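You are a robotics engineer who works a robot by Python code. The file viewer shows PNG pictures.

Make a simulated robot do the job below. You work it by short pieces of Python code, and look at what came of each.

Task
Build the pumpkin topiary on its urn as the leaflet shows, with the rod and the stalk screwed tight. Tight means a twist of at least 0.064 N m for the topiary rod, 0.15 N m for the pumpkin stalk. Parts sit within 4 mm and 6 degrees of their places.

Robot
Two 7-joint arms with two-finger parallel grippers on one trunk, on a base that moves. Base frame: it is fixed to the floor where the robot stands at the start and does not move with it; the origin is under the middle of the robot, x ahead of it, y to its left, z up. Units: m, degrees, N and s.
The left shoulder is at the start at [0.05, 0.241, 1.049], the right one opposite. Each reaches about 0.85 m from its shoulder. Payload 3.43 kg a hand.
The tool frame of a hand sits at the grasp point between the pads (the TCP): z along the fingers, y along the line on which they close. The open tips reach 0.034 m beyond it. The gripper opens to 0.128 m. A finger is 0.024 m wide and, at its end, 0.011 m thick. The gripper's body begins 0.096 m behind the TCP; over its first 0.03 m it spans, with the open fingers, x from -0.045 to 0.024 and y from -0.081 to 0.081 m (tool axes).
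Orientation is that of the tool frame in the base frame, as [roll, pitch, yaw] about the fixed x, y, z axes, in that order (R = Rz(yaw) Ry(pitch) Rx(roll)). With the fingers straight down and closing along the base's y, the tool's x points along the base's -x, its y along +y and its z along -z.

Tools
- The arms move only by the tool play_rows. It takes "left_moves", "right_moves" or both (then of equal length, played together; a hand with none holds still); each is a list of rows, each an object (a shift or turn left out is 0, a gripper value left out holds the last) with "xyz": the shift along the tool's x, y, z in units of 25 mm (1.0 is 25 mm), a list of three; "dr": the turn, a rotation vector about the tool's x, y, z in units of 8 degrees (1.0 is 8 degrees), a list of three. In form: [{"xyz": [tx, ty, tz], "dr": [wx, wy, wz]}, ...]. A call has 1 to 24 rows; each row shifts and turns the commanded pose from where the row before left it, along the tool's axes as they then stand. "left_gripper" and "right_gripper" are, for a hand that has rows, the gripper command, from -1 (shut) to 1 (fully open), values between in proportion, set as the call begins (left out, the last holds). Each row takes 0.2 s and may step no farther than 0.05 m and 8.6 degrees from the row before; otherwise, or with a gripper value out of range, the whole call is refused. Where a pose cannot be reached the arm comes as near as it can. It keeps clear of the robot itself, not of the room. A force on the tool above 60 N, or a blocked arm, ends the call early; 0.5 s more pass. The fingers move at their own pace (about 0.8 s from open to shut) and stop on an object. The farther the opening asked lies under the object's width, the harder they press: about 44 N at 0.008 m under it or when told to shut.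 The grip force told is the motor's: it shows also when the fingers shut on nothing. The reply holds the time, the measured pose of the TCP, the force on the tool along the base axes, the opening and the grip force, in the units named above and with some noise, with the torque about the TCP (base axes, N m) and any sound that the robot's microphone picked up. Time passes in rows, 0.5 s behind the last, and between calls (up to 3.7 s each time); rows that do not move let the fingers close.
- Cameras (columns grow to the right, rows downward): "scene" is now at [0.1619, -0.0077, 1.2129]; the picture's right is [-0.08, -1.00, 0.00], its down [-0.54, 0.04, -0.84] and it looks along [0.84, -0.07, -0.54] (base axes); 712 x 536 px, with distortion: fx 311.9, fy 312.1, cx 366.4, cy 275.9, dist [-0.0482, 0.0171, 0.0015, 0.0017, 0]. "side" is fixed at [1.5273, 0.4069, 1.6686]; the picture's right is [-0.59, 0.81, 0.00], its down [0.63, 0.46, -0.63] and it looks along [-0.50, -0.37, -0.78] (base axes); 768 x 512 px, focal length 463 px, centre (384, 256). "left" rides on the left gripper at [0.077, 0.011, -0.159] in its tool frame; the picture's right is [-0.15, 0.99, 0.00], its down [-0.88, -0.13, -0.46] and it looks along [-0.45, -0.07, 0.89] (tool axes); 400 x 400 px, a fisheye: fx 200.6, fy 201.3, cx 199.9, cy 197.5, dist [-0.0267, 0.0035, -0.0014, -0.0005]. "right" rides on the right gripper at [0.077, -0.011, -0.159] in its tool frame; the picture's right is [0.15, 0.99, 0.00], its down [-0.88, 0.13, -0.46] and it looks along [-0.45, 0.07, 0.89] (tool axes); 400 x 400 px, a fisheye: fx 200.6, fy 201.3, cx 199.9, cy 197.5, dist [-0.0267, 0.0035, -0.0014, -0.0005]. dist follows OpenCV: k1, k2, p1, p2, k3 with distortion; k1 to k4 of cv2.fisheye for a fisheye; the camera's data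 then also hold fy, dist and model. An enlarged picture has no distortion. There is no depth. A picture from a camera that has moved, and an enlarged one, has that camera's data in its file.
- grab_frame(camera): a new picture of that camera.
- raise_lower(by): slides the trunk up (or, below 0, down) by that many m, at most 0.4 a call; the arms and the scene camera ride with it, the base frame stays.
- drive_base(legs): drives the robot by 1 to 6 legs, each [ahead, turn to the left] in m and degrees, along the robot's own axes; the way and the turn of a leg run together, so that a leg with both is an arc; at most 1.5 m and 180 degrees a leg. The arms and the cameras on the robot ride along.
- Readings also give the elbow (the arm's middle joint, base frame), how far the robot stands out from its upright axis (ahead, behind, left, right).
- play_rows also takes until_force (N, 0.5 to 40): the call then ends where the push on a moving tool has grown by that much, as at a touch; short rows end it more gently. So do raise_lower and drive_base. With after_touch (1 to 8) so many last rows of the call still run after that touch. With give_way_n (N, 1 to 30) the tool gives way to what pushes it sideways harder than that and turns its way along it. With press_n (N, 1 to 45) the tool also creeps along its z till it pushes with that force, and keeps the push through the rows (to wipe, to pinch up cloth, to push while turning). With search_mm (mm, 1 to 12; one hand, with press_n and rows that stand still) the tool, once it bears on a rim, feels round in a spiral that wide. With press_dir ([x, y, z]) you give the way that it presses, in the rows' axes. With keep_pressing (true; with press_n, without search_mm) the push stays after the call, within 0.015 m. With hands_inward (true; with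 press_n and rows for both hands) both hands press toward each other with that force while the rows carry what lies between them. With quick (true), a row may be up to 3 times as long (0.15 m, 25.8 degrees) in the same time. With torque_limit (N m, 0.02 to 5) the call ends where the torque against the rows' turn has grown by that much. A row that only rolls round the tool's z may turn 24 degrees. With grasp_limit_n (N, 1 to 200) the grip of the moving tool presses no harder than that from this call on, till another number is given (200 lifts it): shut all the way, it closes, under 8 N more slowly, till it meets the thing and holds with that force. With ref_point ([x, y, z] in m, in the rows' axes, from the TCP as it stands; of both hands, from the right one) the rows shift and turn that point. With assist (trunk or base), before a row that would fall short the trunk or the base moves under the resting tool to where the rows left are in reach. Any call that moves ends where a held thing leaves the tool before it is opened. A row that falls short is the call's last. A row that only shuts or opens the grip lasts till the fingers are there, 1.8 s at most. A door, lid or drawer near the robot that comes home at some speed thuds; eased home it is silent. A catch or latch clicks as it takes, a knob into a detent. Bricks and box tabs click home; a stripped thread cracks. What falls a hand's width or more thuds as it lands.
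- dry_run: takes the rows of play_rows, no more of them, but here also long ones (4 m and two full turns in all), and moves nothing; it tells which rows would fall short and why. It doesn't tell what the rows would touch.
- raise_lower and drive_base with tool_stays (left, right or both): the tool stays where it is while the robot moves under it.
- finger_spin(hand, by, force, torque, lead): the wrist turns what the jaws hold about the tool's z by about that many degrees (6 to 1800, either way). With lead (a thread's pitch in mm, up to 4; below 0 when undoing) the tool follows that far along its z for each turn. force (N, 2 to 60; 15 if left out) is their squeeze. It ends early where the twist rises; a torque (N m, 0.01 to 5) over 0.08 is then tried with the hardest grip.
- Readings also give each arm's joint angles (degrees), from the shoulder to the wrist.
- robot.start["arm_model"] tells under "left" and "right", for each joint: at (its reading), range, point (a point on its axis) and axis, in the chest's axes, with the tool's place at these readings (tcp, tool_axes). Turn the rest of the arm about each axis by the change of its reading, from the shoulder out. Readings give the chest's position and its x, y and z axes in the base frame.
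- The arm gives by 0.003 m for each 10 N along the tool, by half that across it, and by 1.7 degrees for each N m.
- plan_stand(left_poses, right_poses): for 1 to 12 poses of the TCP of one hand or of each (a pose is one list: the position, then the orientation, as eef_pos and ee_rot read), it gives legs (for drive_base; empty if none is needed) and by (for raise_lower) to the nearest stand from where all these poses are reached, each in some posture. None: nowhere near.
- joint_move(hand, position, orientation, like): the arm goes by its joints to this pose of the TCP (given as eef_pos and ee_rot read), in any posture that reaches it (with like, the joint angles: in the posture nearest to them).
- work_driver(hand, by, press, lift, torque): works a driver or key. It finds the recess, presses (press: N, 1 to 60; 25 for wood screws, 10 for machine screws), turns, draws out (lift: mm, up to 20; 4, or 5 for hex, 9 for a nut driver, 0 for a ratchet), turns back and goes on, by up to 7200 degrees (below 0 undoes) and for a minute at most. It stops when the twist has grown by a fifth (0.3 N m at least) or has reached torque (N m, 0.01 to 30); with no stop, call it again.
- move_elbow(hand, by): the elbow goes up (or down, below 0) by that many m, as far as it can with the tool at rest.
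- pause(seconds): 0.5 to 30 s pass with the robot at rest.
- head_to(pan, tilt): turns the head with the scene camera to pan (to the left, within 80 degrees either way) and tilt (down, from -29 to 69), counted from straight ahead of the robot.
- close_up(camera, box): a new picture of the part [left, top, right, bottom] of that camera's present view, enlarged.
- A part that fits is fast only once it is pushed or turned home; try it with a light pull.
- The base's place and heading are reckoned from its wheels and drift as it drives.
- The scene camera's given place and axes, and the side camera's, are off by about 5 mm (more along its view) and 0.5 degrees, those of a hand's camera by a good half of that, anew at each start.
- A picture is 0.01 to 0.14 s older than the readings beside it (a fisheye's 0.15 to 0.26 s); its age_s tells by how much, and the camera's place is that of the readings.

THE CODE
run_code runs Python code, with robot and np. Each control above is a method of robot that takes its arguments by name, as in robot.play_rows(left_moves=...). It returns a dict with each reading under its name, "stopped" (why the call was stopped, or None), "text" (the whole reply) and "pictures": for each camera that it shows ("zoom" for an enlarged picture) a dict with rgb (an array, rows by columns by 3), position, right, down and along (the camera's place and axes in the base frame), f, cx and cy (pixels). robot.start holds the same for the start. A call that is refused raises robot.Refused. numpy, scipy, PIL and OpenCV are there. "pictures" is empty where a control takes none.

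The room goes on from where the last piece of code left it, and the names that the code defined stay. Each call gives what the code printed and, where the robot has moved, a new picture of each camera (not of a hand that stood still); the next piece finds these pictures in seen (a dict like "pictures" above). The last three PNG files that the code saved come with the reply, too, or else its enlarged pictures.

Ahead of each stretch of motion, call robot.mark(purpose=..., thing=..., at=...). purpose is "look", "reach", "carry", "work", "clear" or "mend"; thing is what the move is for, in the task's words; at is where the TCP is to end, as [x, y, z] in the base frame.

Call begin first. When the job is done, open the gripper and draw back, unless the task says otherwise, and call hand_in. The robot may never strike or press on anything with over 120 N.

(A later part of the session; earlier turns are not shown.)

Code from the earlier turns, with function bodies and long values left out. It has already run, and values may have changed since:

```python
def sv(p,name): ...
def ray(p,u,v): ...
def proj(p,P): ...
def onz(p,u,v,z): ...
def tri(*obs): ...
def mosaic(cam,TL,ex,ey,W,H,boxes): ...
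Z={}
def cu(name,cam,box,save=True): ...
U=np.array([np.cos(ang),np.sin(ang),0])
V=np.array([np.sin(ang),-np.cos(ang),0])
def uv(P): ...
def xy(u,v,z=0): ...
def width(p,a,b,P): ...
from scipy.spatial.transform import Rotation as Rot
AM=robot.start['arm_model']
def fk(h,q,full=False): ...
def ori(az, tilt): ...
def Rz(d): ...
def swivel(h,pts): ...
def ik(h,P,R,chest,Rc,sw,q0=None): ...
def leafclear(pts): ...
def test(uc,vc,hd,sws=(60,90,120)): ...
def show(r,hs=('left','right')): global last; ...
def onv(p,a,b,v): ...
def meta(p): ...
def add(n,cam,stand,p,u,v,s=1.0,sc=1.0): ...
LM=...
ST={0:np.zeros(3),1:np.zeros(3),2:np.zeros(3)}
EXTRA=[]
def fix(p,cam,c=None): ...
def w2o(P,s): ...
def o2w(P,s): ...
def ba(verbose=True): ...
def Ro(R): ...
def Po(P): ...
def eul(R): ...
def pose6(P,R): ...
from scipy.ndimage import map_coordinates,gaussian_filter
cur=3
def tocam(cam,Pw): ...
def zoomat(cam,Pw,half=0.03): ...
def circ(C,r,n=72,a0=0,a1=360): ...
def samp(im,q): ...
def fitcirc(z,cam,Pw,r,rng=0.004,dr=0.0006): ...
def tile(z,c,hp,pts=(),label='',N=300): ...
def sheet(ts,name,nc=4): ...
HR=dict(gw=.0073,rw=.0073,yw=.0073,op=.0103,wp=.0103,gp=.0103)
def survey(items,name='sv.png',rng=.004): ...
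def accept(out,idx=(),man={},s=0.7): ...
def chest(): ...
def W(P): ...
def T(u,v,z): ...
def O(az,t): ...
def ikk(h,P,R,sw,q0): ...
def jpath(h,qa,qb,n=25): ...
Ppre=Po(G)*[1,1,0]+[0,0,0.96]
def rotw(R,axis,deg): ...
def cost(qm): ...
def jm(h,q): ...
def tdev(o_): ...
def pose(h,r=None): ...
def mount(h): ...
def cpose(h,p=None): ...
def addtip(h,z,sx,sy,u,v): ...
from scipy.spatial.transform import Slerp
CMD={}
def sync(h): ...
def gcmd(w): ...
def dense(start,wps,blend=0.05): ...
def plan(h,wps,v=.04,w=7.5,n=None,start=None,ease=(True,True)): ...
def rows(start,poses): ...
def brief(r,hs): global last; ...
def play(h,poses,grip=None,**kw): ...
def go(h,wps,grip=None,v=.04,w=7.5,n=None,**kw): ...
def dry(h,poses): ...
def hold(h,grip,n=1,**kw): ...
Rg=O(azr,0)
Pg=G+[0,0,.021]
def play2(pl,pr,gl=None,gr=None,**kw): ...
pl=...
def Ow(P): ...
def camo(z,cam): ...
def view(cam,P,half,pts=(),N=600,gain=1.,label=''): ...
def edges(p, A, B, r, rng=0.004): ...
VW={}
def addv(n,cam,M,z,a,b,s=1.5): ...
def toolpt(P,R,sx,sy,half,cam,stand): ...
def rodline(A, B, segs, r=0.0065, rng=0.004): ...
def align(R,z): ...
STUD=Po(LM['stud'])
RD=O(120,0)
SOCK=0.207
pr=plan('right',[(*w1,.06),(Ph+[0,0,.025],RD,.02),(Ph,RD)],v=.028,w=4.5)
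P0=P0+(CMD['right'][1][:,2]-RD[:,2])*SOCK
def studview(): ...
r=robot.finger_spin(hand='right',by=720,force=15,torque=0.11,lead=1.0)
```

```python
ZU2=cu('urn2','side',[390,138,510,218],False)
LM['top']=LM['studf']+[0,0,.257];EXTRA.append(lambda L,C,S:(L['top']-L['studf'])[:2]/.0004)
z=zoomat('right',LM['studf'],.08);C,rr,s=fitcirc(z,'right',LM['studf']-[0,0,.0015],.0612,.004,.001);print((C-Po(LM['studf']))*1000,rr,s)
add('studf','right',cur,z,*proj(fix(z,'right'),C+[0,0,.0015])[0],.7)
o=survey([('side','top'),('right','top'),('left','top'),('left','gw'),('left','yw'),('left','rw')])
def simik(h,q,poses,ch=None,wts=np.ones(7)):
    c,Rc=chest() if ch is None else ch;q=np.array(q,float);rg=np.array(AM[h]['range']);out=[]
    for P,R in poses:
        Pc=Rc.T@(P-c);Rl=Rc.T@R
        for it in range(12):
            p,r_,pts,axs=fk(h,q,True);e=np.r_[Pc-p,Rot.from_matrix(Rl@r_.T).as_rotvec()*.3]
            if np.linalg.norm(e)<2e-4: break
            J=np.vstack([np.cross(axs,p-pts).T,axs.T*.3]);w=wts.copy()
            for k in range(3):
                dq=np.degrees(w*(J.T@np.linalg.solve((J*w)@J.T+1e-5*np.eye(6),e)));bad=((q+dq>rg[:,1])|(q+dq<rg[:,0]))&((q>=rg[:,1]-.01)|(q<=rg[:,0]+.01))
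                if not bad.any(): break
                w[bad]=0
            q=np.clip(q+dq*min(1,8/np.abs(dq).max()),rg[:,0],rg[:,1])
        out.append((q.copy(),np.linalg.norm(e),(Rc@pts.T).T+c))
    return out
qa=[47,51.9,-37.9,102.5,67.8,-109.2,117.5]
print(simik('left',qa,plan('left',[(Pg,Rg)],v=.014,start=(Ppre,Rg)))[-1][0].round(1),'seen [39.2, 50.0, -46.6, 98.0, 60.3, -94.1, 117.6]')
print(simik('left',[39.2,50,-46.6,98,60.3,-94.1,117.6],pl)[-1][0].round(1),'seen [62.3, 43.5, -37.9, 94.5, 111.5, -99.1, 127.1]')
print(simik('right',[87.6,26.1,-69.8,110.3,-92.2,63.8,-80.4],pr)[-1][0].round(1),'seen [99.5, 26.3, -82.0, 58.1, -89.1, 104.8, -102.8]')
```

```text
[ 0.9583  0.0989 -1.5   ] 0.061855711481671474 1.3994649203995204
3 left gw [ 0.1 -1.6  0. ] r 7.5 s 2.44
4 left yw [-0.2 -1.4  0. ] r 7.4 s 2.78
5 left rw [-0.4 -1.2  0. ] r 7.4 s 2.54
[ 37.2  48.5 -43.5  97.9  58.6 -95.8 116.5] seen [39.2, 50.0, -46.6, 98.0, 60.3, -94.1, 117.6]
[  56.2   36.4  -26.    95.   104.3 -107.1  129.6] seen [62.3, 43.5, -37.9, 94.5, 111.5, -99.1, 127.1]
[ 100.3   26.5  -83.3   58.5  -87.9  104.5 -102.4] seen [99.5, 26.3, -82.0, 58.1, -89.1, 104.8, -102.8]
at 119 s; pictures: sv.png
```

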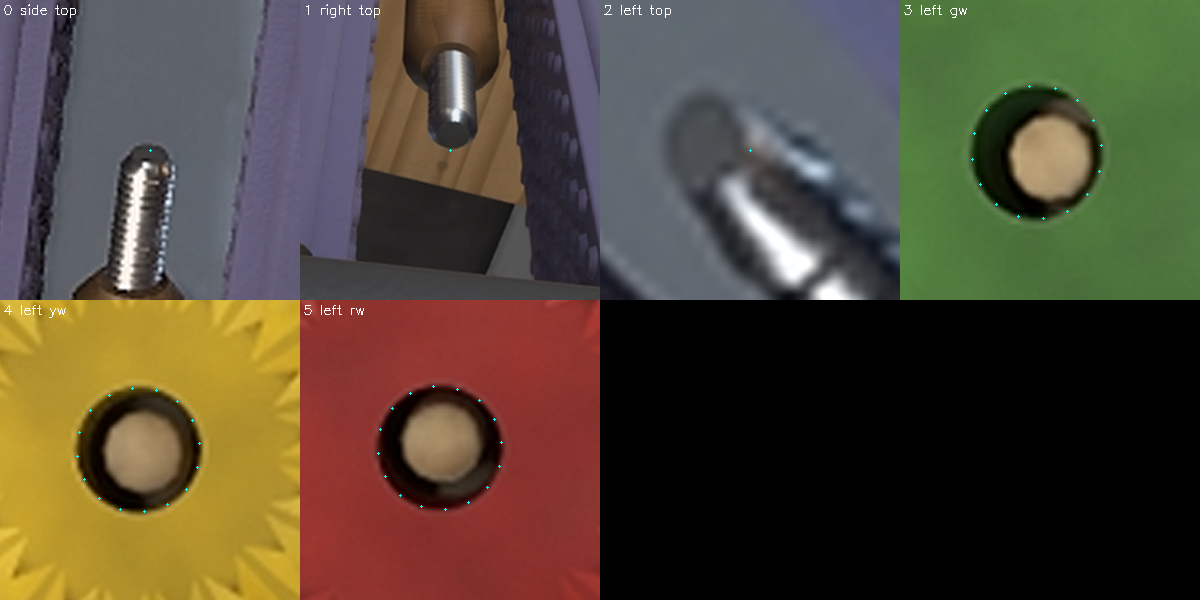

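```python
accept(o,[3,4,5],{0:(149,156),1:(153,135),2:(105,140)},s=1.2);ba()
def lobes(p,C,r0):
    im=gaussian_filter(np.asarray(p['rgb'],float),(.8,.8,0));im=np.concatenate([im/im.sum(2,keepdims=True)*400,im.mean(2,keepdims=True)*.5],2)
    az=np.radians(np.arange(0,360,2));rs_=np.linspace(r0*.85,r0*1.2,120)
    D=np.cos(az)[:,None]*U+np.sin(az)[:,None]*V
    q=proj(p,(C+D[:,None]*rs_[None,:,None]).reshape(-1,3)).reshape(len(az),-1,2)
    s=np.stack([map_coordinates(im[...,k],[q[...,1],q[...,0]],order=1,mode='nearest') for k in range(4)],-1)
    g=np.linalg.norm(s[:,4:]-s[:,:-4],axis=2);r=rs_[2:-2][g.argmax(1)]
    F=np.fft.rfft(r)/len(r)*2;k=6+np.abs(F[6:16]).argmax()
    print('n',k,'amp %.2f'%(abs(F[k])*1e3),'groove az',(np.degrees(-np.angle(F[k])/k)+180/k)%(360/k),'r',np.percentile(r,[5,50,95]))
lobes(fix(Z['s_o'],'side'),LM['op']-[0,0,.042],.06);lobes(fix(Z['s_w'],'side'),LM['wp']-[0,0,.034],.049);lobes(fix(Z['s_g'],'side'),LM['gp']-[0,0,.027],.037)
p=fix(Z['l_parts3'],'left');p['position']=o2w(p['position'],ST[2])
for k in('right','down','along'): p[k]=Rz(-np.degrees(ST[2][2]))@p[k]
lobes(p,LM['wp']-[0,0,.034],.049);lobes(p,LM['gp']-[0,0,.027],.037)
ts=[]
for n,hf,rr in(('gw',.07,.057),('rw',.06,.047),('yw',.05,.0375)):
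    C=Po(LM[n]);t,M,p,z=view('scene',C,hf,list(circ(C,rr,24))+list(circ(C-[0,0,.012],rr,24)));ts.append(t)
C=Po(LM['stt']);t,M,p,z=view('scene',C-[0,0,.02],.035,list(circ(C,.01,12))+list(circ(C-[0,0,.04],.017,24)),gain=1.4);ts.append(t)
sheet(ts,'h.png',2)
```

```text
big op scene 2 [ 0.6 -1.8] mm [ 1.7 -4.9]
  big gp left 3 [-1.7 -0.3] mm [-1.4 -0.3]
  big tool scene 3 [1.4 5. ] mm [0.3 1. ]
  big h1 scene 3 [4.  0.9] mm [0.8 0.2]
  big h1 right 3 [5.9 2. ] mm [1.4 0.5]
  big gw left 3 [1.2 2.8] mm [0.6 1.3]
  big stud left 3 [1.7 3. ] mm [1.3 2.3]
rms 0.8415823597251374
side [ 0.1  1.7 -0.9] [-0.06 -0.03  0.3 ]
scene [1.8 6.1 5.6] [-0.02 -0.09  0.22]
left [-2.2  0.4 -2.7] [ 0.31 -0.28  0.06]
right [-2.  -0.7 -1.1] [-0.24  0.28  0.31]
stand 1 [-0.0434  0.0015] -2.13
stand 2 [-0.0446  0.0031] -2.24
stand 3 [-0.0431  0.0021] -1.84
gw [0.5956 0.2691 0.8358]
wp [0.7456 0.2662 0.8779]
op [0.9066 0.2473 0.8937]
rw [0.7826 0.1532 0.8357]
yw [0.6719 0.1578 0.8357]
gp [0.578  0.1465 0.864 ]
b1 [0.5357 0.3777 0.8101]
b2 [0.4968 0.0902 0.81  ]
b3 [0.9517 0.0304 0.8102]
b4 [0.9929 0.3144 0.8101]
stud [0.2622 0.3447 0.904 ]
studf [0.2624 0.3446 0.8899]
rs [0.8767 0.059  0.8287]
rt [0.6218 0.0926 0.8286]
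stt [0.9161 0.1448 0.8506]
tip [-0.3881  0.1139  0.0332]
h1 [0.4784 0.1098 1.1889]
top [0.263  0.3445 1.147 ]
n 10 amp 1.24 groove az 10.426517676734683 r [0.0598 0.0625 0.066 ]
n 12 amp 0.66 groove az 11.331948436943794 r [0.0483 0.0519 0.0565]
n 8 amp 0.93 groove az 42.66377094691772 r [0.0368 0.0402 0.0442]
n 10 amp 1.12 groove az 15.546201032879903 r [0.0455 0.0513 0.0545]
n 10 amp 0.63 groove az 13.805354920393702 r [0.0359 0.0384 0.0416]
at 119 s; pictures: h.png
```

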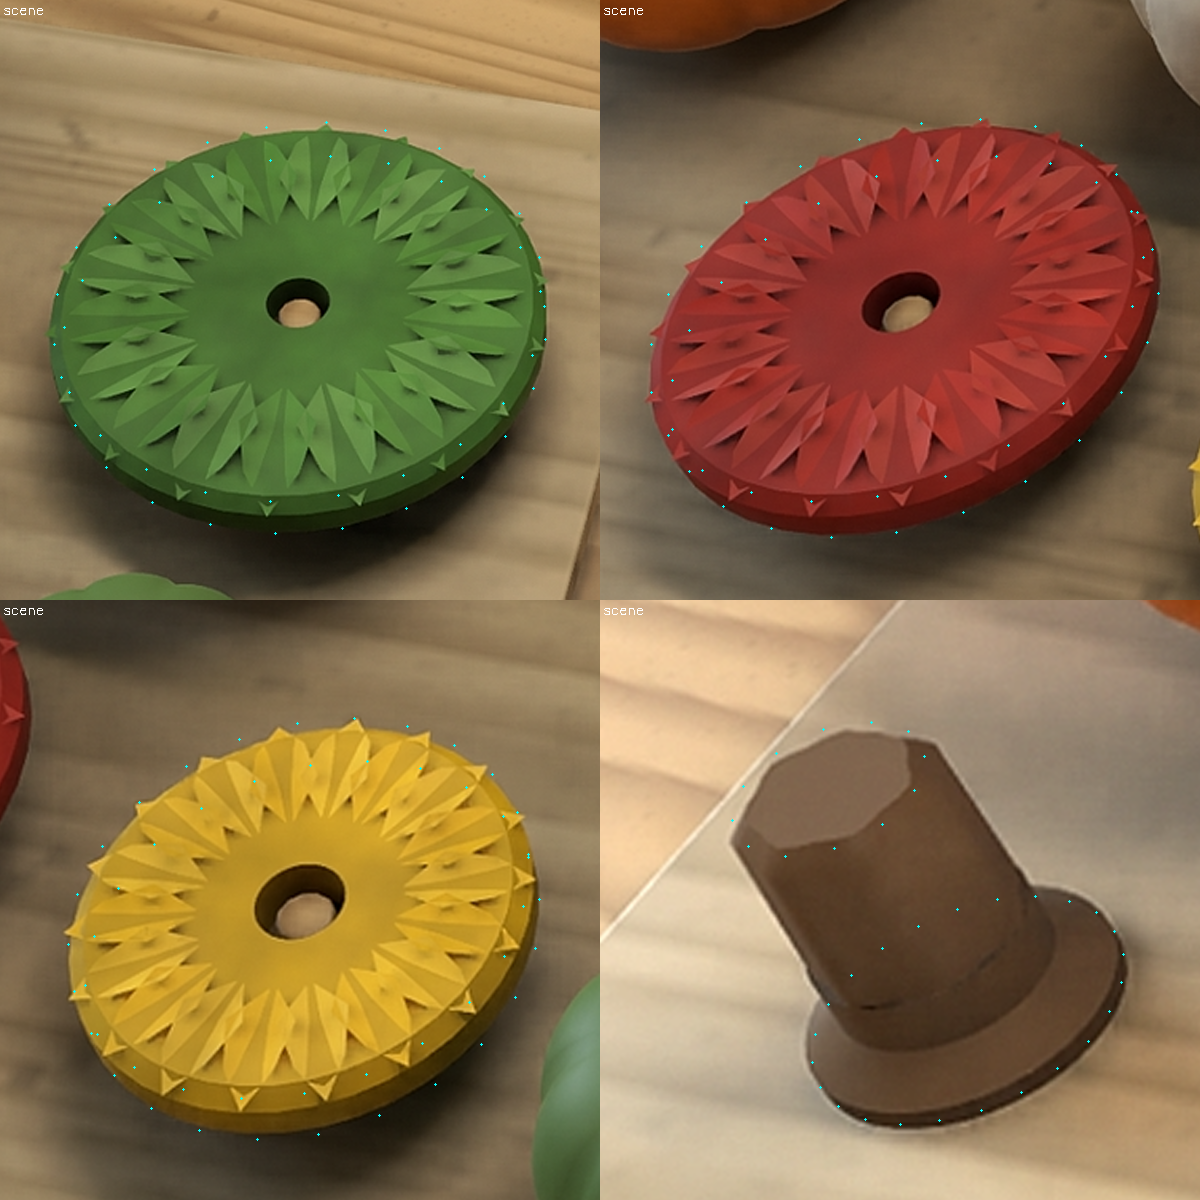

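```python
HT=dict(gw=.0122,op=.0836,rw=.0122,wp=.0678,yw=.0122,gp=.054,stt=.0405)
GR=dict(gw=(140,32,.026,178),op=(64.4,34,.018,172.4),rw=(75,32,.026,170),wp=(100.4,30,.020,172.4),yw=(100,15,.027,150),gp=(136.4,15,.022,136.4),stt=(50,0,.0,110))
def gpose(n,C,az):
    R=O(az,GR[n][1]);return C-R[:,2]*GR[n][2],R
def cen(n): return Po(LM[n])-[0,0,HT[n]/2]
def simjob(turn,sw):
    c,Rc=chest();ch=(c,Rz(-turn)@Rc);TOP=Po(LM['top']);zs=.89
    Pk,Rk=gpose('gw',cen('gw'),GR['gw'][0]);st_=(Pk+[0,0,.08],Rk)
    q=ik('left',*st_,*ch,sw,[40,50,-40,110,60,-60,0])[0];print('start',q.round())
    for n in GR:
        Pk,Rk=gpose(n,cen(n),GR[n][0]);Ph,Rh=gpose(n,TOP+[0,0,HT[n]/2+.012],GR[n][3]);Plo=Ph+[0,0,zs-TOP[2]-.012];zs+=HT[n]
        a=-Rh[:,0]*[1,1,0];a/=np.linalg.norm(a)
        for nm,w in(('pick',[(Pk+[0,0,.08],Rk),(Pk,Rk)]),('hi',[(Pk+[0,0,.12],Rk),(Ph-a*.1,Rh),(Ph,Rh)]),('lo',[(Plo,Rh)]),('out',[(Plo+Ro(U)*.25+[0,0,.05],Rh)])):
            ps=plan('left',w,start=st_);s=simik('left',q,ps,ch);q=s[-1][0];st_=ps[-1]
            print(n,nm,q.round().astype(int),'err %.4f'%max(x[1] for x in s),'clear %.3f'%min(leafclear(Ow(x[2])) for x in s[::2]+s[-1:]),'maxj2 %d'%max(x[0][1] for x in s),W(s[-1][2][3]).round(2))
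simjob(39,75)
cu('c_above','scene',[520,465,625,535])
```

```text
start [ 137.  119. -137.  112.   83.  -65.  -27.]
gw pick [ 121  107 -147  105   90  -38  -31] err 0.0001 clear 0.235 maxj2 119 [ 0.82 -0.07  1.17]
gw hi [ 121   43 -112   73  131  -71  -39] err 0.0001 clear 0.235 maxj2 112 [0.62 0.14 1.35]
gw lo [  94   44 -118   77  125  -42  -49] err 0.0000 clear 0.115 maxj2 46 [0.61 0.16 1.24]
gw out [ 102   77 -116   79  127  -64  -74] err 0.0000 clear 0.118 maxj2 76 [0.76 0.07 1.24]
op pick [ 104  122 -126   95   56  -38   42] err 0.0000 clear 0.250 maxj2 125 [ 0.83 -0.16  1.18]
op hi [104  45 -79  75 109 -82 -25] err 0.0000 clear 0.266 maxj2 126 [0.62 0.15 1.29]
op lo [ 79  50 -87  83 101 -53 -31] err 0.0000 clear 0.114 maxj2 51 [0.64 0.15 1.19]
op out [ 78  81 -81  84 118 -69 -61] err 0.0000 clear 0.119 maxj2 80 [0.77 0.05 1.22]
rw pick [  88  132 -129  124   31  -35   63] err 0.0001 clear 0.255 maxj2 134 [ 0.83 -0.21  1.22]
rw hi [ 84  40 -48  79  87 -96 -19] err 0.0002 clear 0.192 maxj2 138 [0.59 0.17 1.22]
rw lo [ 62  45 -51  86  82 -77 -24] err 0.0000 clear 0.115 maxj2 44 [0.63 0.14 1.13]
rw out [ 52  78 -38  86 106 -84 -50] err 0.0000 clear 0.123 maxj2 77 [0.77 0.05 1.19]
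wp pick [-18 117 -52 105 111  10   8] err 0.0001 clear 0.282 maxj2 122 [0.76 0.03 1.34]
wp hi [-44 146  44  72 149 -65 -41] err 0.0002 clear 0.288 maxj2 145 [0.6  0.11 1.41]
wp lo [-56 142  39  83 143 -44 -44] err 0.0000 clear 0.219 maxj2 145 [0.6  0.14 1.36]
wp out [-32 110  28  83 133 -70 -61] err 0.0000 clear 0.221 maxj2 139 [0.76 0.05 1.32]
yw pick [-39  33  43 126  48 -89   6] err 0.0001 clear 0.239 maxj2 106 [ 0.75 -0.2   1.02]
yw hi [-62 147  77  69 111 -86   0] err 0.0002 clear 0.242 maxj2 147 [0.57 0.15 1.35]
yw lo [-66 144  69  78 109 -73   2] err 0.0000 clear 0.256 maxj2 146 [0.58 0.15 1.33]
yw out [-52 110  68  87 107 -90 -19] err 0.0000 clear 0.258 maxj2 141 [0.74 0.08 1.3 ]
gp pick [-64  65  39 130  63 -62   1] err 0.0000 clear 0.185 maxj2 107 [ 0.83 -0.11  1.16]
gp hi [-66 147  88  71 101 -92  17] err 0.0038 clear 0.189 maxj2 147 [0.56 0.15 1.34]
gp lo [-66 145  74  78 104 -79  19] err 0.0006 clear 0.267 maxj2 147 [0.57 0.15 1.33]
gp out [-54 111  74  88 103 -94  -3] err 0.0000 clear 0.270 maxj2 142 [0.74 0.08 1.3 ]
stt pick [-52  56  52  75  71 -81  24] err 0.0000 clear 0.322 maxj2 108 [ 0.82 -0.13  1.12]
stt hi [-66 147  82  70 107 -96  41] err 0.0494 clear 0.263 maxj2 147 [0.56 0.15 1.34]
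stt lo [-66 147  78  71 108 -92  41] err 0.0472 clear 0.276 maxj2 147 [0.56 0.15 1.34]
stt out [ -57  125   77   70  103 -110   20] err 0.0356 clear 0.277 maxj2 147 [0.68 0.12 1.33]
at 119 s; pictures: c_above.png
```

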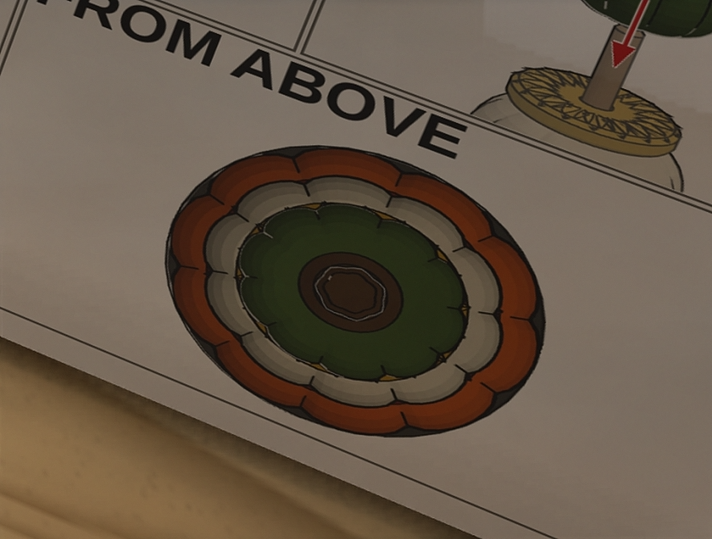

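```python
GR.update(yw=(100,28,.027,165),gp=(136.4,28,.022,172.4))
simjob(26,55);simjob(39,35)
```

```text
start [  6.  54.   4. 105.  72. -79. -28.]
gw pick [  2  49   0  98  67 -71 -35] err 0.0000 clear 0.235 maxj2 53 [ 0.77 -0.11  1.03]
gw hi [  86   10  -35   52   72 -104  -41] err 0.0002 clear 0.181 maxj2 55 [0.54 0.13 1.22]
gw lo [ 57  14 -40  57  66 -81 -53] err 0.0000 clear 0.031 maxj2 14 [0.56 0.09 1.08]
gw out [ 53  41 -28  65  80 -95 -68] err 0.0000 clear 0.040 maxj2 41 [0.71 0.05 1.1 ]
op pick [-24  57  26  92  44 -59  29] err 0.0001 clear 0.226 maxj2 71 [ 0.82 -0.18  1.07]
op hi [-66 147  81  73 126 -67 -33] err 0.0408 clear 0.304 maxj2 147 [0.65 0.09 1.34]
op lo [-66 147  44  90 143 -27 -50] err 0.0773 clear 0.125 maxj2 147 [0.66 0.09 1.33]
op out [-61 134  32  71 161 -55 -83] err 0.0664 clear 0.128 maxj2 147 [0.73 0.06 1.32]
rw pick [-41 126 -33 122 162  33 -19] err 0.0002 clear 0.255 maxj2 139 [ 0.78 -0.01  1.35]
rw hi [-66 147  78  75 124 -64 -30] err 0.0371 clear 0.279 maxj2 147 [0.65 0.09 1.34]
rw lo [-66 147  51  86 134 -36 -39] err 0.0542 clear 0.168 maxj2 147 [0.66 0.09 1.33]
rw out [-60 128  46  73 144 -62 -68] err 0.0434 clear 0.172 maxj2 147 [0.75 0.04 1.32]
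wp pick [-21  70   7 100  64 -50  10] err 0.0002 clear 0.284 maxj2 126 [ 0.84 -0.14  1.13]
wp hi [-66 147  81  74 123 -68 -31] err 0.0501 clear 0.288 maxj2 147 [0.65 0.09 1.34]
wp lo [-66 147  57  84 131 -44 -38] err 0.0536 clear 0.200 maxj2 147 [0.66 0.09 1.33]
wp out [-60 129  53  70 139 -71 -65] err 0.0431 clear 0.204 maxj2 147 [0.74 0.05 1.32]
yw pick [-43  57  22 127  45 -59  24] err 0.0002 clear 0.265 maxj2 126 [ 0.83 -0.23  1.1 ]
yw hi [-66 147  80  77 118 -66 -21] err 0.0446 clear 0.258 maxj2 147 [0.65 0.09 1.34]
yw lo [-66 147  65  83 122 -52 -24] err 0.0429 clear 0.236 maxj2 147 [0.65 0.09 1.33]
yw out [-61 127  66  72 127 -77 -50] err 0.0325 clear 0.241 maxj2 147 [0.75 0.04 1.32]
gp pick [-66  88  30 125  63 -34   7] err 0.0002 clear 0.230 maxj2 123 [ 0.86 -0.12  1.21]
gp hi [-66 147  81  74 122 -69 -30] err 0.0543 clear 0.234 maxj2 147 [0.65 0.09 1.34]
gp lo [-66 147  69  79 126 -58 -33] err 0.0525 clear 0.257 maxj2 147 [0.65 0.09 1.33]
gp out [-61 131  69  63 130 -85 -58] err 0.0393 clear 0.261 maxj2 147 [0.73 0.05 1.33]
stt pick [-62  90  29  72 101 -59  30] err 0.0001 clear 0.352 maxj2 128 [ 0.85 -0.11  1.22]
stt hi [-66 147  83  82 108 -83  41] err 0.1355 clear 0.263 maxj2 147 [0.65 0.09 1.34]
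stt lo [-66 147  79  84 109 -79  41] err 0.1339 clear 0.285 maxj2 147 [0.65 0.09 1.34]
stt out [ -66  147   85   54  102 -108   13] err 0.1227 clear 0.288 maxj2 147 [0.65 0.09 1.34]
start [ 169.  144. -139.  112.   63.  -97.  -37.]
gw pick [ 164  147 -144  105   60  -84  -44] err 0.0001 clear 0.235 maxj2 147 [ 0.71 -0.11  0.98]
gw hi [ 131   38 -132   73  146  -65  -47] err 0.0528 clear 0.235 maxj2 145 [0.61 0.12 1.39]
gw lo [ 102   39 -134   77  142  -36  -59] err 0.0000 clear 0.125 maxj2 41 [0.59 0.17 1.27]
gw out [ 118   73 -139   79  136  -59  -78] err 0.0000 clear 0.126 maxj2 73 [0.75 0.07 1.26]
op pick [ 128  134 -127   95   50  -54   26] err 0.0001 clear 0.251 maxj2 133 [ 0.8  -0.18  1.1 ]
op hi [ 118   45 -102   75  123  -73  -29] err 0.0000 clear 0.301 maxj2 133 [0.63 0.14 1.34]
op lo [  94   49 -110   83  115  -44  -35] err 0.0000 clear 0.129 maxj2 49 [0.64 0.16 1.24]
op out [ 100   81 -107   84  122  -66  -63] err 0.0000 clear 0.132 maxj2 80 [0.77 0.05 1.24]
rw pick [ 104  141 -131  124   39  -44   43] err 0.0001 clear 0.255 maxj2 142 [ 0.8  -0.25  1.16]
rw hi [ 99  46 -74  79 103 -83 -20] err 0.0001 clear 0.247 maxj2 142 [0.62 0.16 1.27]
rw lo [ 81  51 -80  86  96 -63 -23] err 0.0000 clear 0.148 maxj2 50 [0.65 0.15 1.2 ]
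rw out [ 81  81 -74  86 113 -77 -52] err 0.0000 clear 0.153 maxj2 81 [0.78 0.05 1.23]
wp pick [  63  109 -104  105   73  -20   22] err 0.0001 clear 0.284 maxj2 115 [ 0.83 -0.08  1.26]
wp hi [ 92  38 -56  72  93 -96 -22] err 0.0000 clear 0.215 maxj2 119 [0.59 0.17 1.25]
wp lo [ 73  45 -59  83  88 -79 -25] err 0.0000 clear 0.147 maxj2 44 [0.62 0.15 1.17]
wp out [ 69  76 -50  83 106 -90 -50] err 0.0000 clear 0.155 maxj2 75 [0.76 0.07 1.21]
yw pick [  67  117 -118  130   29  -28   63] err 0.0001 clear 0.265 maxj2 126 [ 0.83 -0.13  1.27]
yw hi [  80   33  -37   78   75 -106  -14] err 0.0001 clear 0.159 maxj2 132 [0.56 0.17 1.2 ]
yw lo [ 67  36 -38  85  73 -97 -15] err 0.0000 clear 0.129 maxj2 36 [0.58 0.16 1.14]
yw out [  59   67  -21   85   92 -106  -37] err 0.0000 clear 0.137 maxj2 66 [0.73 0.09 1.18]
gp pick [ 37 109 -91 130  44 -15  29] err 0.0001 clear 0.230 maxj2 126 [ 0.82 -0.06  1.29]
gp hi [-44 147  43  72 -32  66 139] err 0.0002 clear 0.234 maxj2 147 [0.59 0.11 1.41]
gp lo [-49 144  41  79 -35  55 139] err 0.0000 clear 0.284 maxj2 146 [0.6  0.12 1.39]
gp out [-27 115  30  78 -45  80 122] err 0.0000 clear 0.286 maxj2 142 [0.74 0.05 1.35]
stt pick [  -3   37   72   74 -164  108  172] err 0.0416 clear 0.304 maxj2 113 [ 0.71 -0.06  0.99]
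stt hi [ 107    0  -15    2 -164  112  172] err 0.2485 clear 0.053 maxj2 43 [0.4  0.13 1.34]
stt lo [ 105    0  -15    2 -164  110  172] err 0.0850 clear 0.262 maxj2 0 [0.4  0.13 1.33]
stt out [ 111   22  -24    2 -164  115  162] err 0.0811 clear 0.263 maxj2 21 [0.51 0.15 1.35]
at 119 s; pictures: none, as the robot has not moved
```

```python
sync('left');sync('right')
Pk,Rk=gpose('gw',cen('gw'),GR['gw'][0])
pl=plan('left',[(Pk+[0,0,.085],Rk)],v=.03,w=7.5);s=simik('left',last['left_joint angles'],pl);print(len(pl),s[-1][0].round(),max(x[1] for x in s),dry('left',pl))
q=s[-1][0];c,Rc=chest()
for t in np.linspace(0,39,14): q=simik('left',q,[pl[-1]],(c,Rz(-t)@Rc))[0][0]
print(q.round())
Ppark=T(.15,.08,1.2)
pr=plan('right',[(T(.20,.343,1.14),CMD['right'][1],.03),(Ppark,O(110,0))],v=.025,w=6,n=len(pl)-4);s=simik('right',last['right_joint angles'],pr);print(len(pr),s[-1][0].round(),dry('right',pr))
print([W(p).round(3) for p,R in pr[::2]])
```

```text
20 [ 65.  37. -67.  78.  85. -65. -31.] 0.00015954069769366316 every row is in reach
[ 43. 107. -72. 112. 111. -31. -33.]
16 [113.  62. -72. 123. -57. 115. -75.] every row is in reach
[array([0.254, 0.344, 1.102]), array([0.218, 0.343, 1.127]), array([0.195, 0.318, 1.146]), array([0.186, 0.271, 1.156]), array([0.178, 0.225, 1.167]), array([0.169, 0.178, 1.178]), array([0.16 , 0.131, 1.188]), array([0.152, 0.089, 1.198])]
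at 119 s; pictures: scene, side
```

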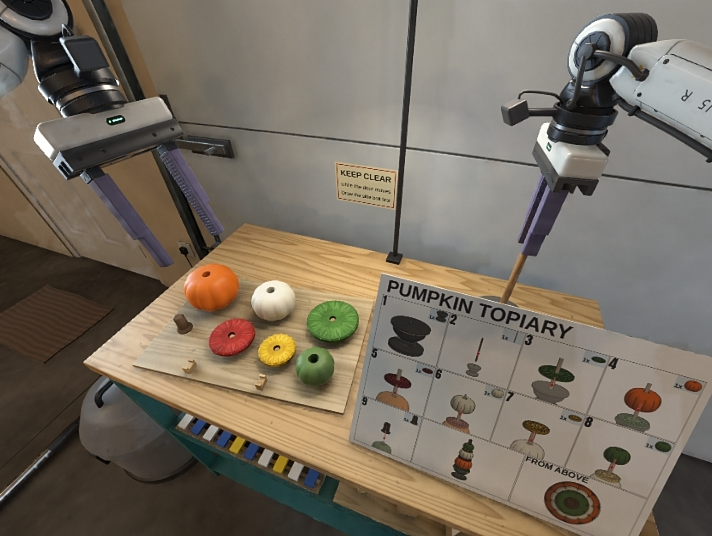

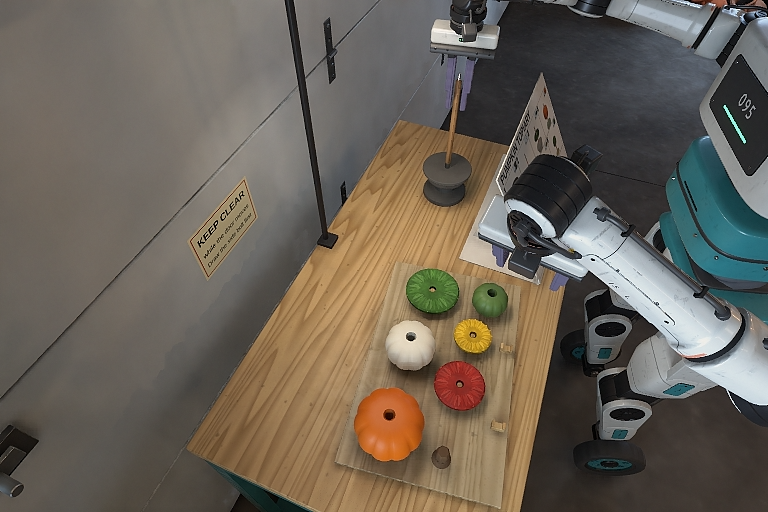

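```python
Ppark=T(.15,.11,1.19)
pr=plan('right',[(T(.20,.343,1.14),CMD['right'][1],.03),(Ppark,O(110,0))],v=.03,w=7)
robot.mark(purpose='clear',thing='topiary rod',at=Ppark.round(3).tolist())
r=play('right',pr,grip=.06)
if not r['stopped']:
    robot.mark(purpose='reach',thing='green wreath',at=Pk.round(3).tolist())
    r=robot.drive_base(legs=[[0,-39]],tool_stays='left');brief(r,['left','right']);print(r['robot x, y, heading'])
    robot.mark(purpose='look',thing='green wreath',at=r['left_eef_pos'])
    r=robot.head_to(pan=45,tilt=40);brief(r,[])
```

```text
t 121.7 stopped: None ["right joints allow a turn about the tool's z of: [260.0, -90.0]"] chest z 1.2299
  right [0.149  0.1116 1.1888] [179.9, 0.3, 82.4] F [0.7, 0.0, -0.4] M [-0.01, 0.01, 0.02] open 0.0602 0.1 
     q [120.4, 62.8, -84.7, 119.2, -61.0, 110.3, -83.0] elb [-0.118  0.031  1.311]
t 127.9 stopped: None [] chest z 1.2301
  left [0.7146 0.1145 1.1492] [179.5, -24.9, -178.6] F [0.6, -0.3, 0.3] M [0.03, 0.01, 0.0] open 0.0708 0.0 
     q [86.3, 120.0, -63.6, 101.6, 123.7, -111.6, 97.6] elb [ 0.833 -0.14   1.248]
  right [-0.0609 -0.0925  1.189 ] [179.7, 0.1, 42.4] F [-0.8, -0.4, 0.1] M [-0.03, 0.04, 0.03] open 0.0602 0.0 
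     q [119.7, 63.0, -83.8, 119.1, -61.0, 110.6, -82.9] elb [-0.216 -0.325  1.31 ]
[0.5787, 0.6226, -102.6]
t 129.4 stopped: None [] chest z 1.2301
at 129 s; pictures: scene, right, left, side
```

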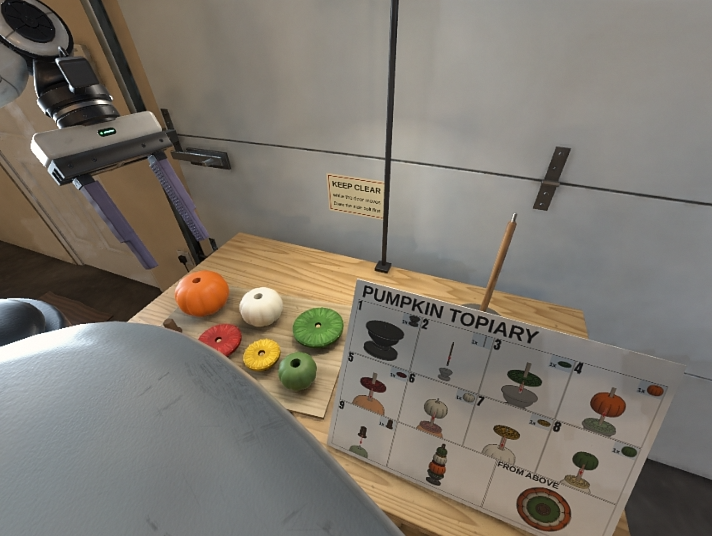

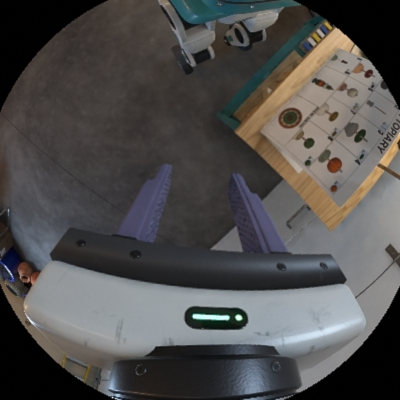

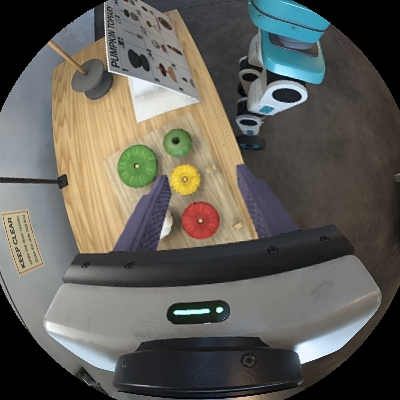

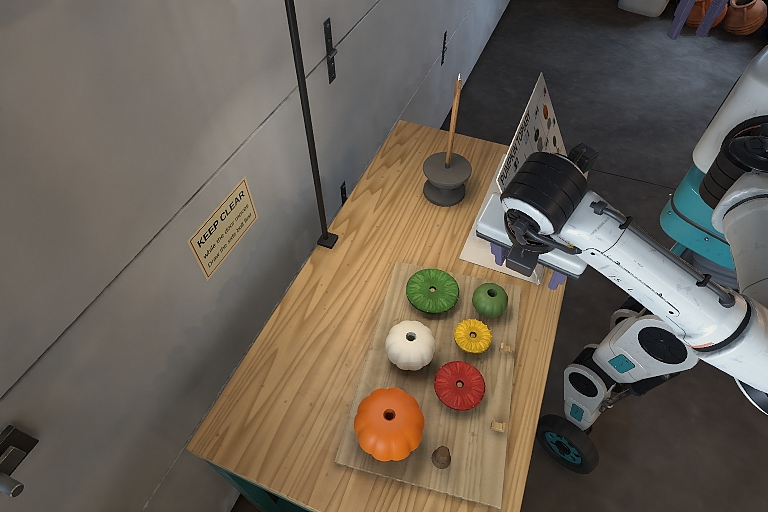

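```python
ST[4]=ST[3].copy();cur=4
o=survey([('scene',n) for n in HR]+[('left',n) for n in('gw','rw','yw','gp')]+[('scene','top'),('side','top')],rng=.008)
```

```text
0 scene gw [-4.7 -3.1  0. ] r 7.4 s 2.34
1 scene rw [-3.5 -5.1  0. ] r 7.4 s 2.28
2 scene yw [-3.6 -4.1  0. ] r 7.4 s 2.52
3 scene op [-4.2 -6.7  0. ] r 10.4 s 1.83
4 scene wp [-4.7 -4.9  0. ] r 10.4 s 1.98
5 scene gp [-3.9 -3.   0. ] r 10.3 s 2.02
6 left gw [-5.2 -4.   0. ] r 7.4 s 2.42
7 left rw [-4.  -5.5  0. ] r 7.4 s 2.50
8 left yw [-4.3 -4.7  0. ] r 7.4 s 2.78
9 left gp [-4.2 -3.6  0. ] r 10.4 s 1.65
at 129 s; pictures: sv.png
```

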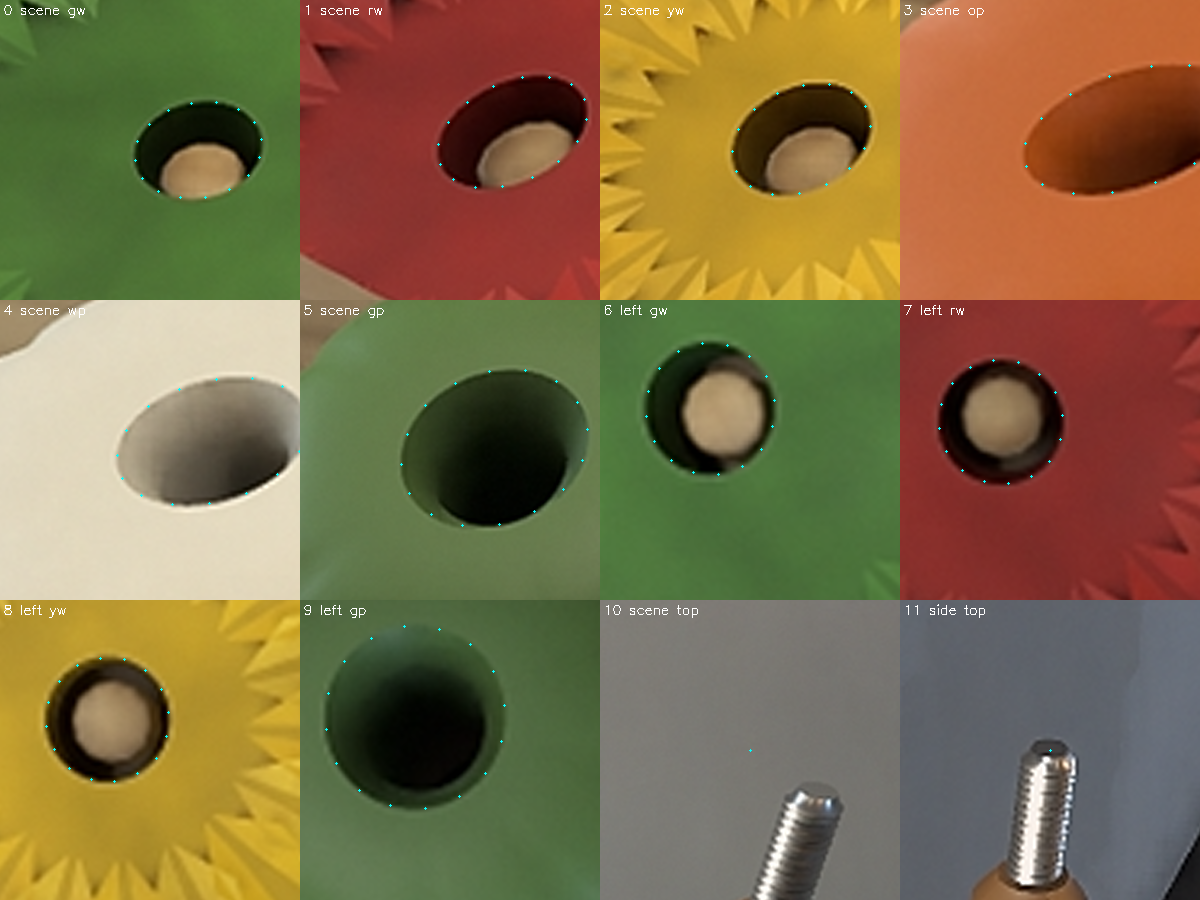

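```python
accept(o,range(10),{10:(215,190),11:(150,148)},s=.8);ba()
sync('left')
def cen(n): return Po(LM[n])-[0,0,HT[n]/2]
Pk,Rk=gpose('gw',cen('gw'),GR['gw'][0]);TOP=Po(LM['top'])
pl=plan('left',[(Pk+[0,0,.05],Rk)],v=.03,w=7.5);s=simik('left',last['left_joint angles'],pl);print(len(pl),[x[0].round() for x in s[::4]],s[-1][0].round(),max(x[1] for x in s),dry('left',pl))
def carry_plan(n,start,gap=.012):
    Pk,Rk=start;Ph,Rh=gpose(n,TOP+[0,0,HT[n]/2+gap],GR[n][3])
    Rm=Slerp([0,1],Rot.from_matrix([Rk,Rh]))(.75).as_matrix()
    return plan('left',[(Pk+[0,0,.08],Rk,.04),(Ph+Ro(U)*.16-Ro(V)*.01+[0,0,.005],Rm,.08),(Ph,Rh)],v=.04,w=7.5,start=start)
for sw in (70,80,90,100):
    q=ikk('left',Pk+[0,0,.05],Rk,sw,[100,105,-110,110,85,-50,-25])[0];q_=simik('left',q,plan('left',[(Pk,Rk)],start=(Pk+[0,0,.05],Rk)))[-1][0]
    cp_=carry_plan('gw',(Pk,Rk));s=simik('left',q_,cp_);s2=simik('left',s[-1][0],plan('left',[(cp_[-1][0]-[0,0,.26],cp_[-1][1])],start=cp_[-1]))
    print(sw,q.round(),q_.round(),s[-1][0].round(),s2[-1][0].round(),leafclear(Ow(s2[-1][2])))
```

```text
big b3 scene 0 [0.2 3.1] mm [0.2 2.4]
  big b1 left 1 [-0.9 -1.6] mm [-1.7 -3.2]
  big op scene 2 [ 0.6 -2.1] mm [ 1.6 -5.7]
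  big gp left 3 [-2.1 -0.5] mm [-1.7 -0.4]
  big tool scene 3 [1.8 6.2] mm [0.4 1.2]
  big h1 scene 3 [4.2 1. ] mm [0.8 0.2]
  big h1 right 3 [6.9 2.2] mm [1.7 0.5]
  big gw left 3 [0.7 3.1] mm [0.4 1.5]
  big stud left 3 [1.3 2.9] mm [1.  2.2]
  big top scene 4 [ 0.1 -2.7] mm [ 0.  -0.8]
rms 0.8653005125803049
side [ 0.   2.1 -1.7] [-0.14 -0.1   0.31]
scene [1.2 6.4 4.6] [ 0.05 -0.02  0.17]
left [-2.5  0.1 -2.5] [ 0.25 -0.23  0.09]
right [-2.  -0.8 -0.9] [-0.25  0.27  0.32]
stand 1 [-0.0455  0.0014] -2.17
stand 2 [-0.0467  0.0028] -2.27
stand 3 [-0.0452  0.0021] -1.86
stand 4 [-0.0498  0.0021] -2.51
gw [0.598  0.2695 0.8357]
wp [0.7479 0.2666 0.8779]
op [0.9088 0.2475 0.8939]
rw [0.7848 0.1535 0.8355]
yw [0.6741 0.1582 0.8355]
gp [0.5801 0.147  0.8637]
b1 [0.5381 0.3783 0.8095]
b2 [0.4989 0.0907 0.8093]
b3 [0.954  0.0306 0.8096]
b4 [0.995  0.3148 0.8095]
stud [0.2641 0.3453 0.9034]
studf [0.2643 0.3452 0.889 ]
rs [0.8788 0.0593 0.8285]
rt [0.624  0.093  0.8283]
stt [0.9183 0.1451 0.8506]
tip [-0.3881  0.1139  0.0334]
h1 [0.4809 0.1102 1.1889]
top [0.2645 0.345  1.1458]
20 [array([  87.,  120.,  -65.,  103.,  123., -111.,   95.]), array([  91.,  118.,  -74.,  110.,  114., -100.,   71.]), array([ 93., 117., -85., 116., 105., -85.,  46.]), array([ 94., 115., -98., 118.,  97., -68.,  20.]), array([  94.,  110., -110.,  115.,   93.,  -49.,  -10.])] [  95.  106. -118.  110.   96.  -39.  -29.] 0.00012235016040503427 every row is in reach
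70 [ 144.  125. -143.  110.   78.  -67.  -31.] [ 158.  141. -147.  105.   65.  -77.  -40.] [ 131.   39. -130.   73.  145.  -65.  -46.] [ 103.   40. -133.   78.  141.  -37.  -57.] 0.12973359044854035
80 [ 134.  118. -141.  110.   83.  -58.  -29.] [ 122.  108. -147.  105.   90.  -39.  -31.] [ 120.   43. -111.   73.  130.  -71.  -39.] [  94.   45. -117.   78.  124.  -43.  -48.] 0.12068233953128576
90 [ 122.  112. -136.  110.   88.  -50.  -28.] [ 122.  108. -147.  105.   90.  -39.  -31.] [ 121.   43. -111.   73.  130.  -71.  -39.] [  95.   45. -117.   78.  124.  -43.  -48.] 0.12072890976104542
100 [ 103.  107. -124.  110.   94.  -42.  -29.] [ 102.  102. -134.  105.   97.  -30.  -32.] [113.  45. -98.  73. 122. -76. -35.] [  87.   47. -105.   78.  115.  -47.  -45.] 0.11332911777337865
at 129 s; pictures: scene, side
```

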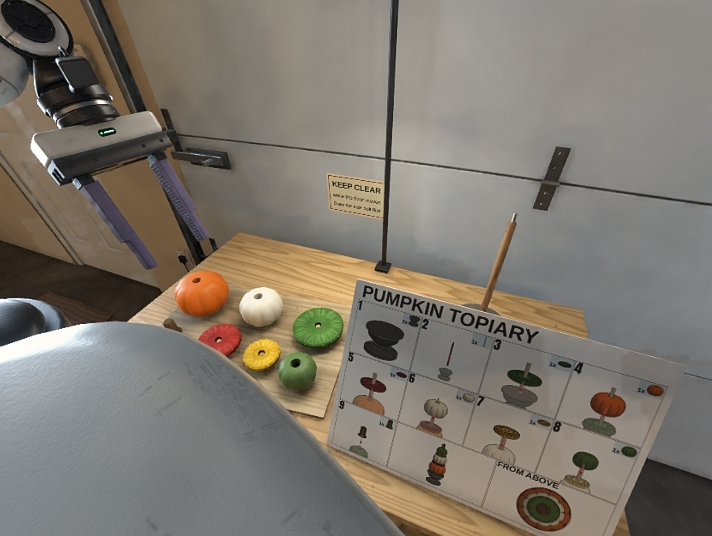

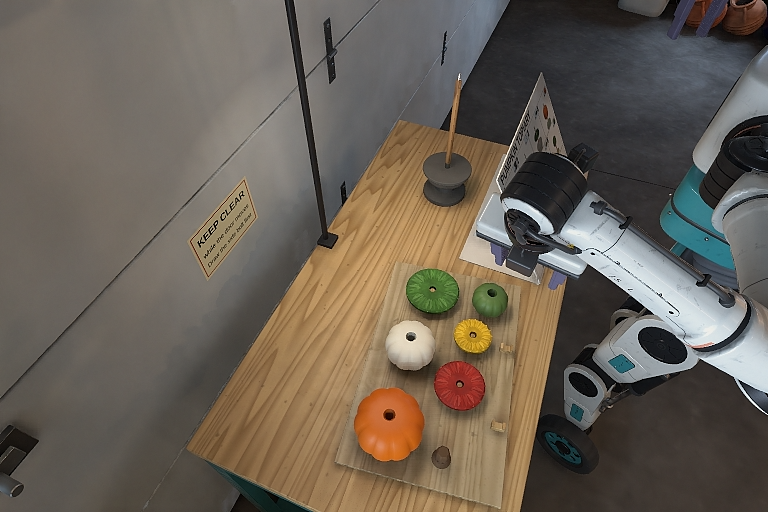

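```python
robot.mark(purpose='reach',thing='green wreath',at=Pk.round(3).tolist())
pl=plan('left',[(Pk+[0,0,.09],Rk,.05),(Pk+[0,0,.035],Rk)],v=.03,w=7.9);print(len(pl))
r=play('left',pl,grip=.128)
def look_pre(n,hf=.09):
    P,R=cpose('left');half=last['left_opening']/2
    fin=[P+R@[x,y*half,.034] for x in(-.012,.012) for y in(-1,1)]
    z=zoomat('left',LM[n],.02);C,rr,s=fitcirc(z,'left',LM[n],HR[n]);print('hole vs fit (u,v,z mm)',((W(C)-uv(LM[n]))*1000).round(1),'r %.2f s %.2f'%(rr*1e3,s))
    ts=[view(c,Po(LM[n]),h_,fin+list(circ(C,rr,12)),gain=1.2)[0] for c,h_ in(('left',hf),('left',.02),('scene',hf),('side',hf))];sheet(ts,'h.png',2)
    print('tcp',W(P),'cmd',W(CMD['left'][0]));return C,z
C,z=look_pre('gw')
```

```text
22
t 134.1 stopped: None ["left joints allow a turn about the tool's z of: [140.0, -200.0]"] chest z 1.2282
  left [0.6094 0.2603 0.886 ] [-179.6, 32.0, 51.7] F [-0.3, 0.4, -0.9] M [0.01, 0.01, -0.02] open 0.1273 0.1 
     q [83.1, 102.9, -112.0, 108.2, 100.5, -33.1, -31.6] elb [ 0.825 -0.053  1.227]
hole vs fit (u,v,z mm) [ 3.9 -1.3  0. ] r 7.33 s 2.09
tcp [0.6104 0.2617 0.8855] cmd [0.6086 0.2607 0.8866]
at 134 s; pictures: scene, left, side, h.png
```

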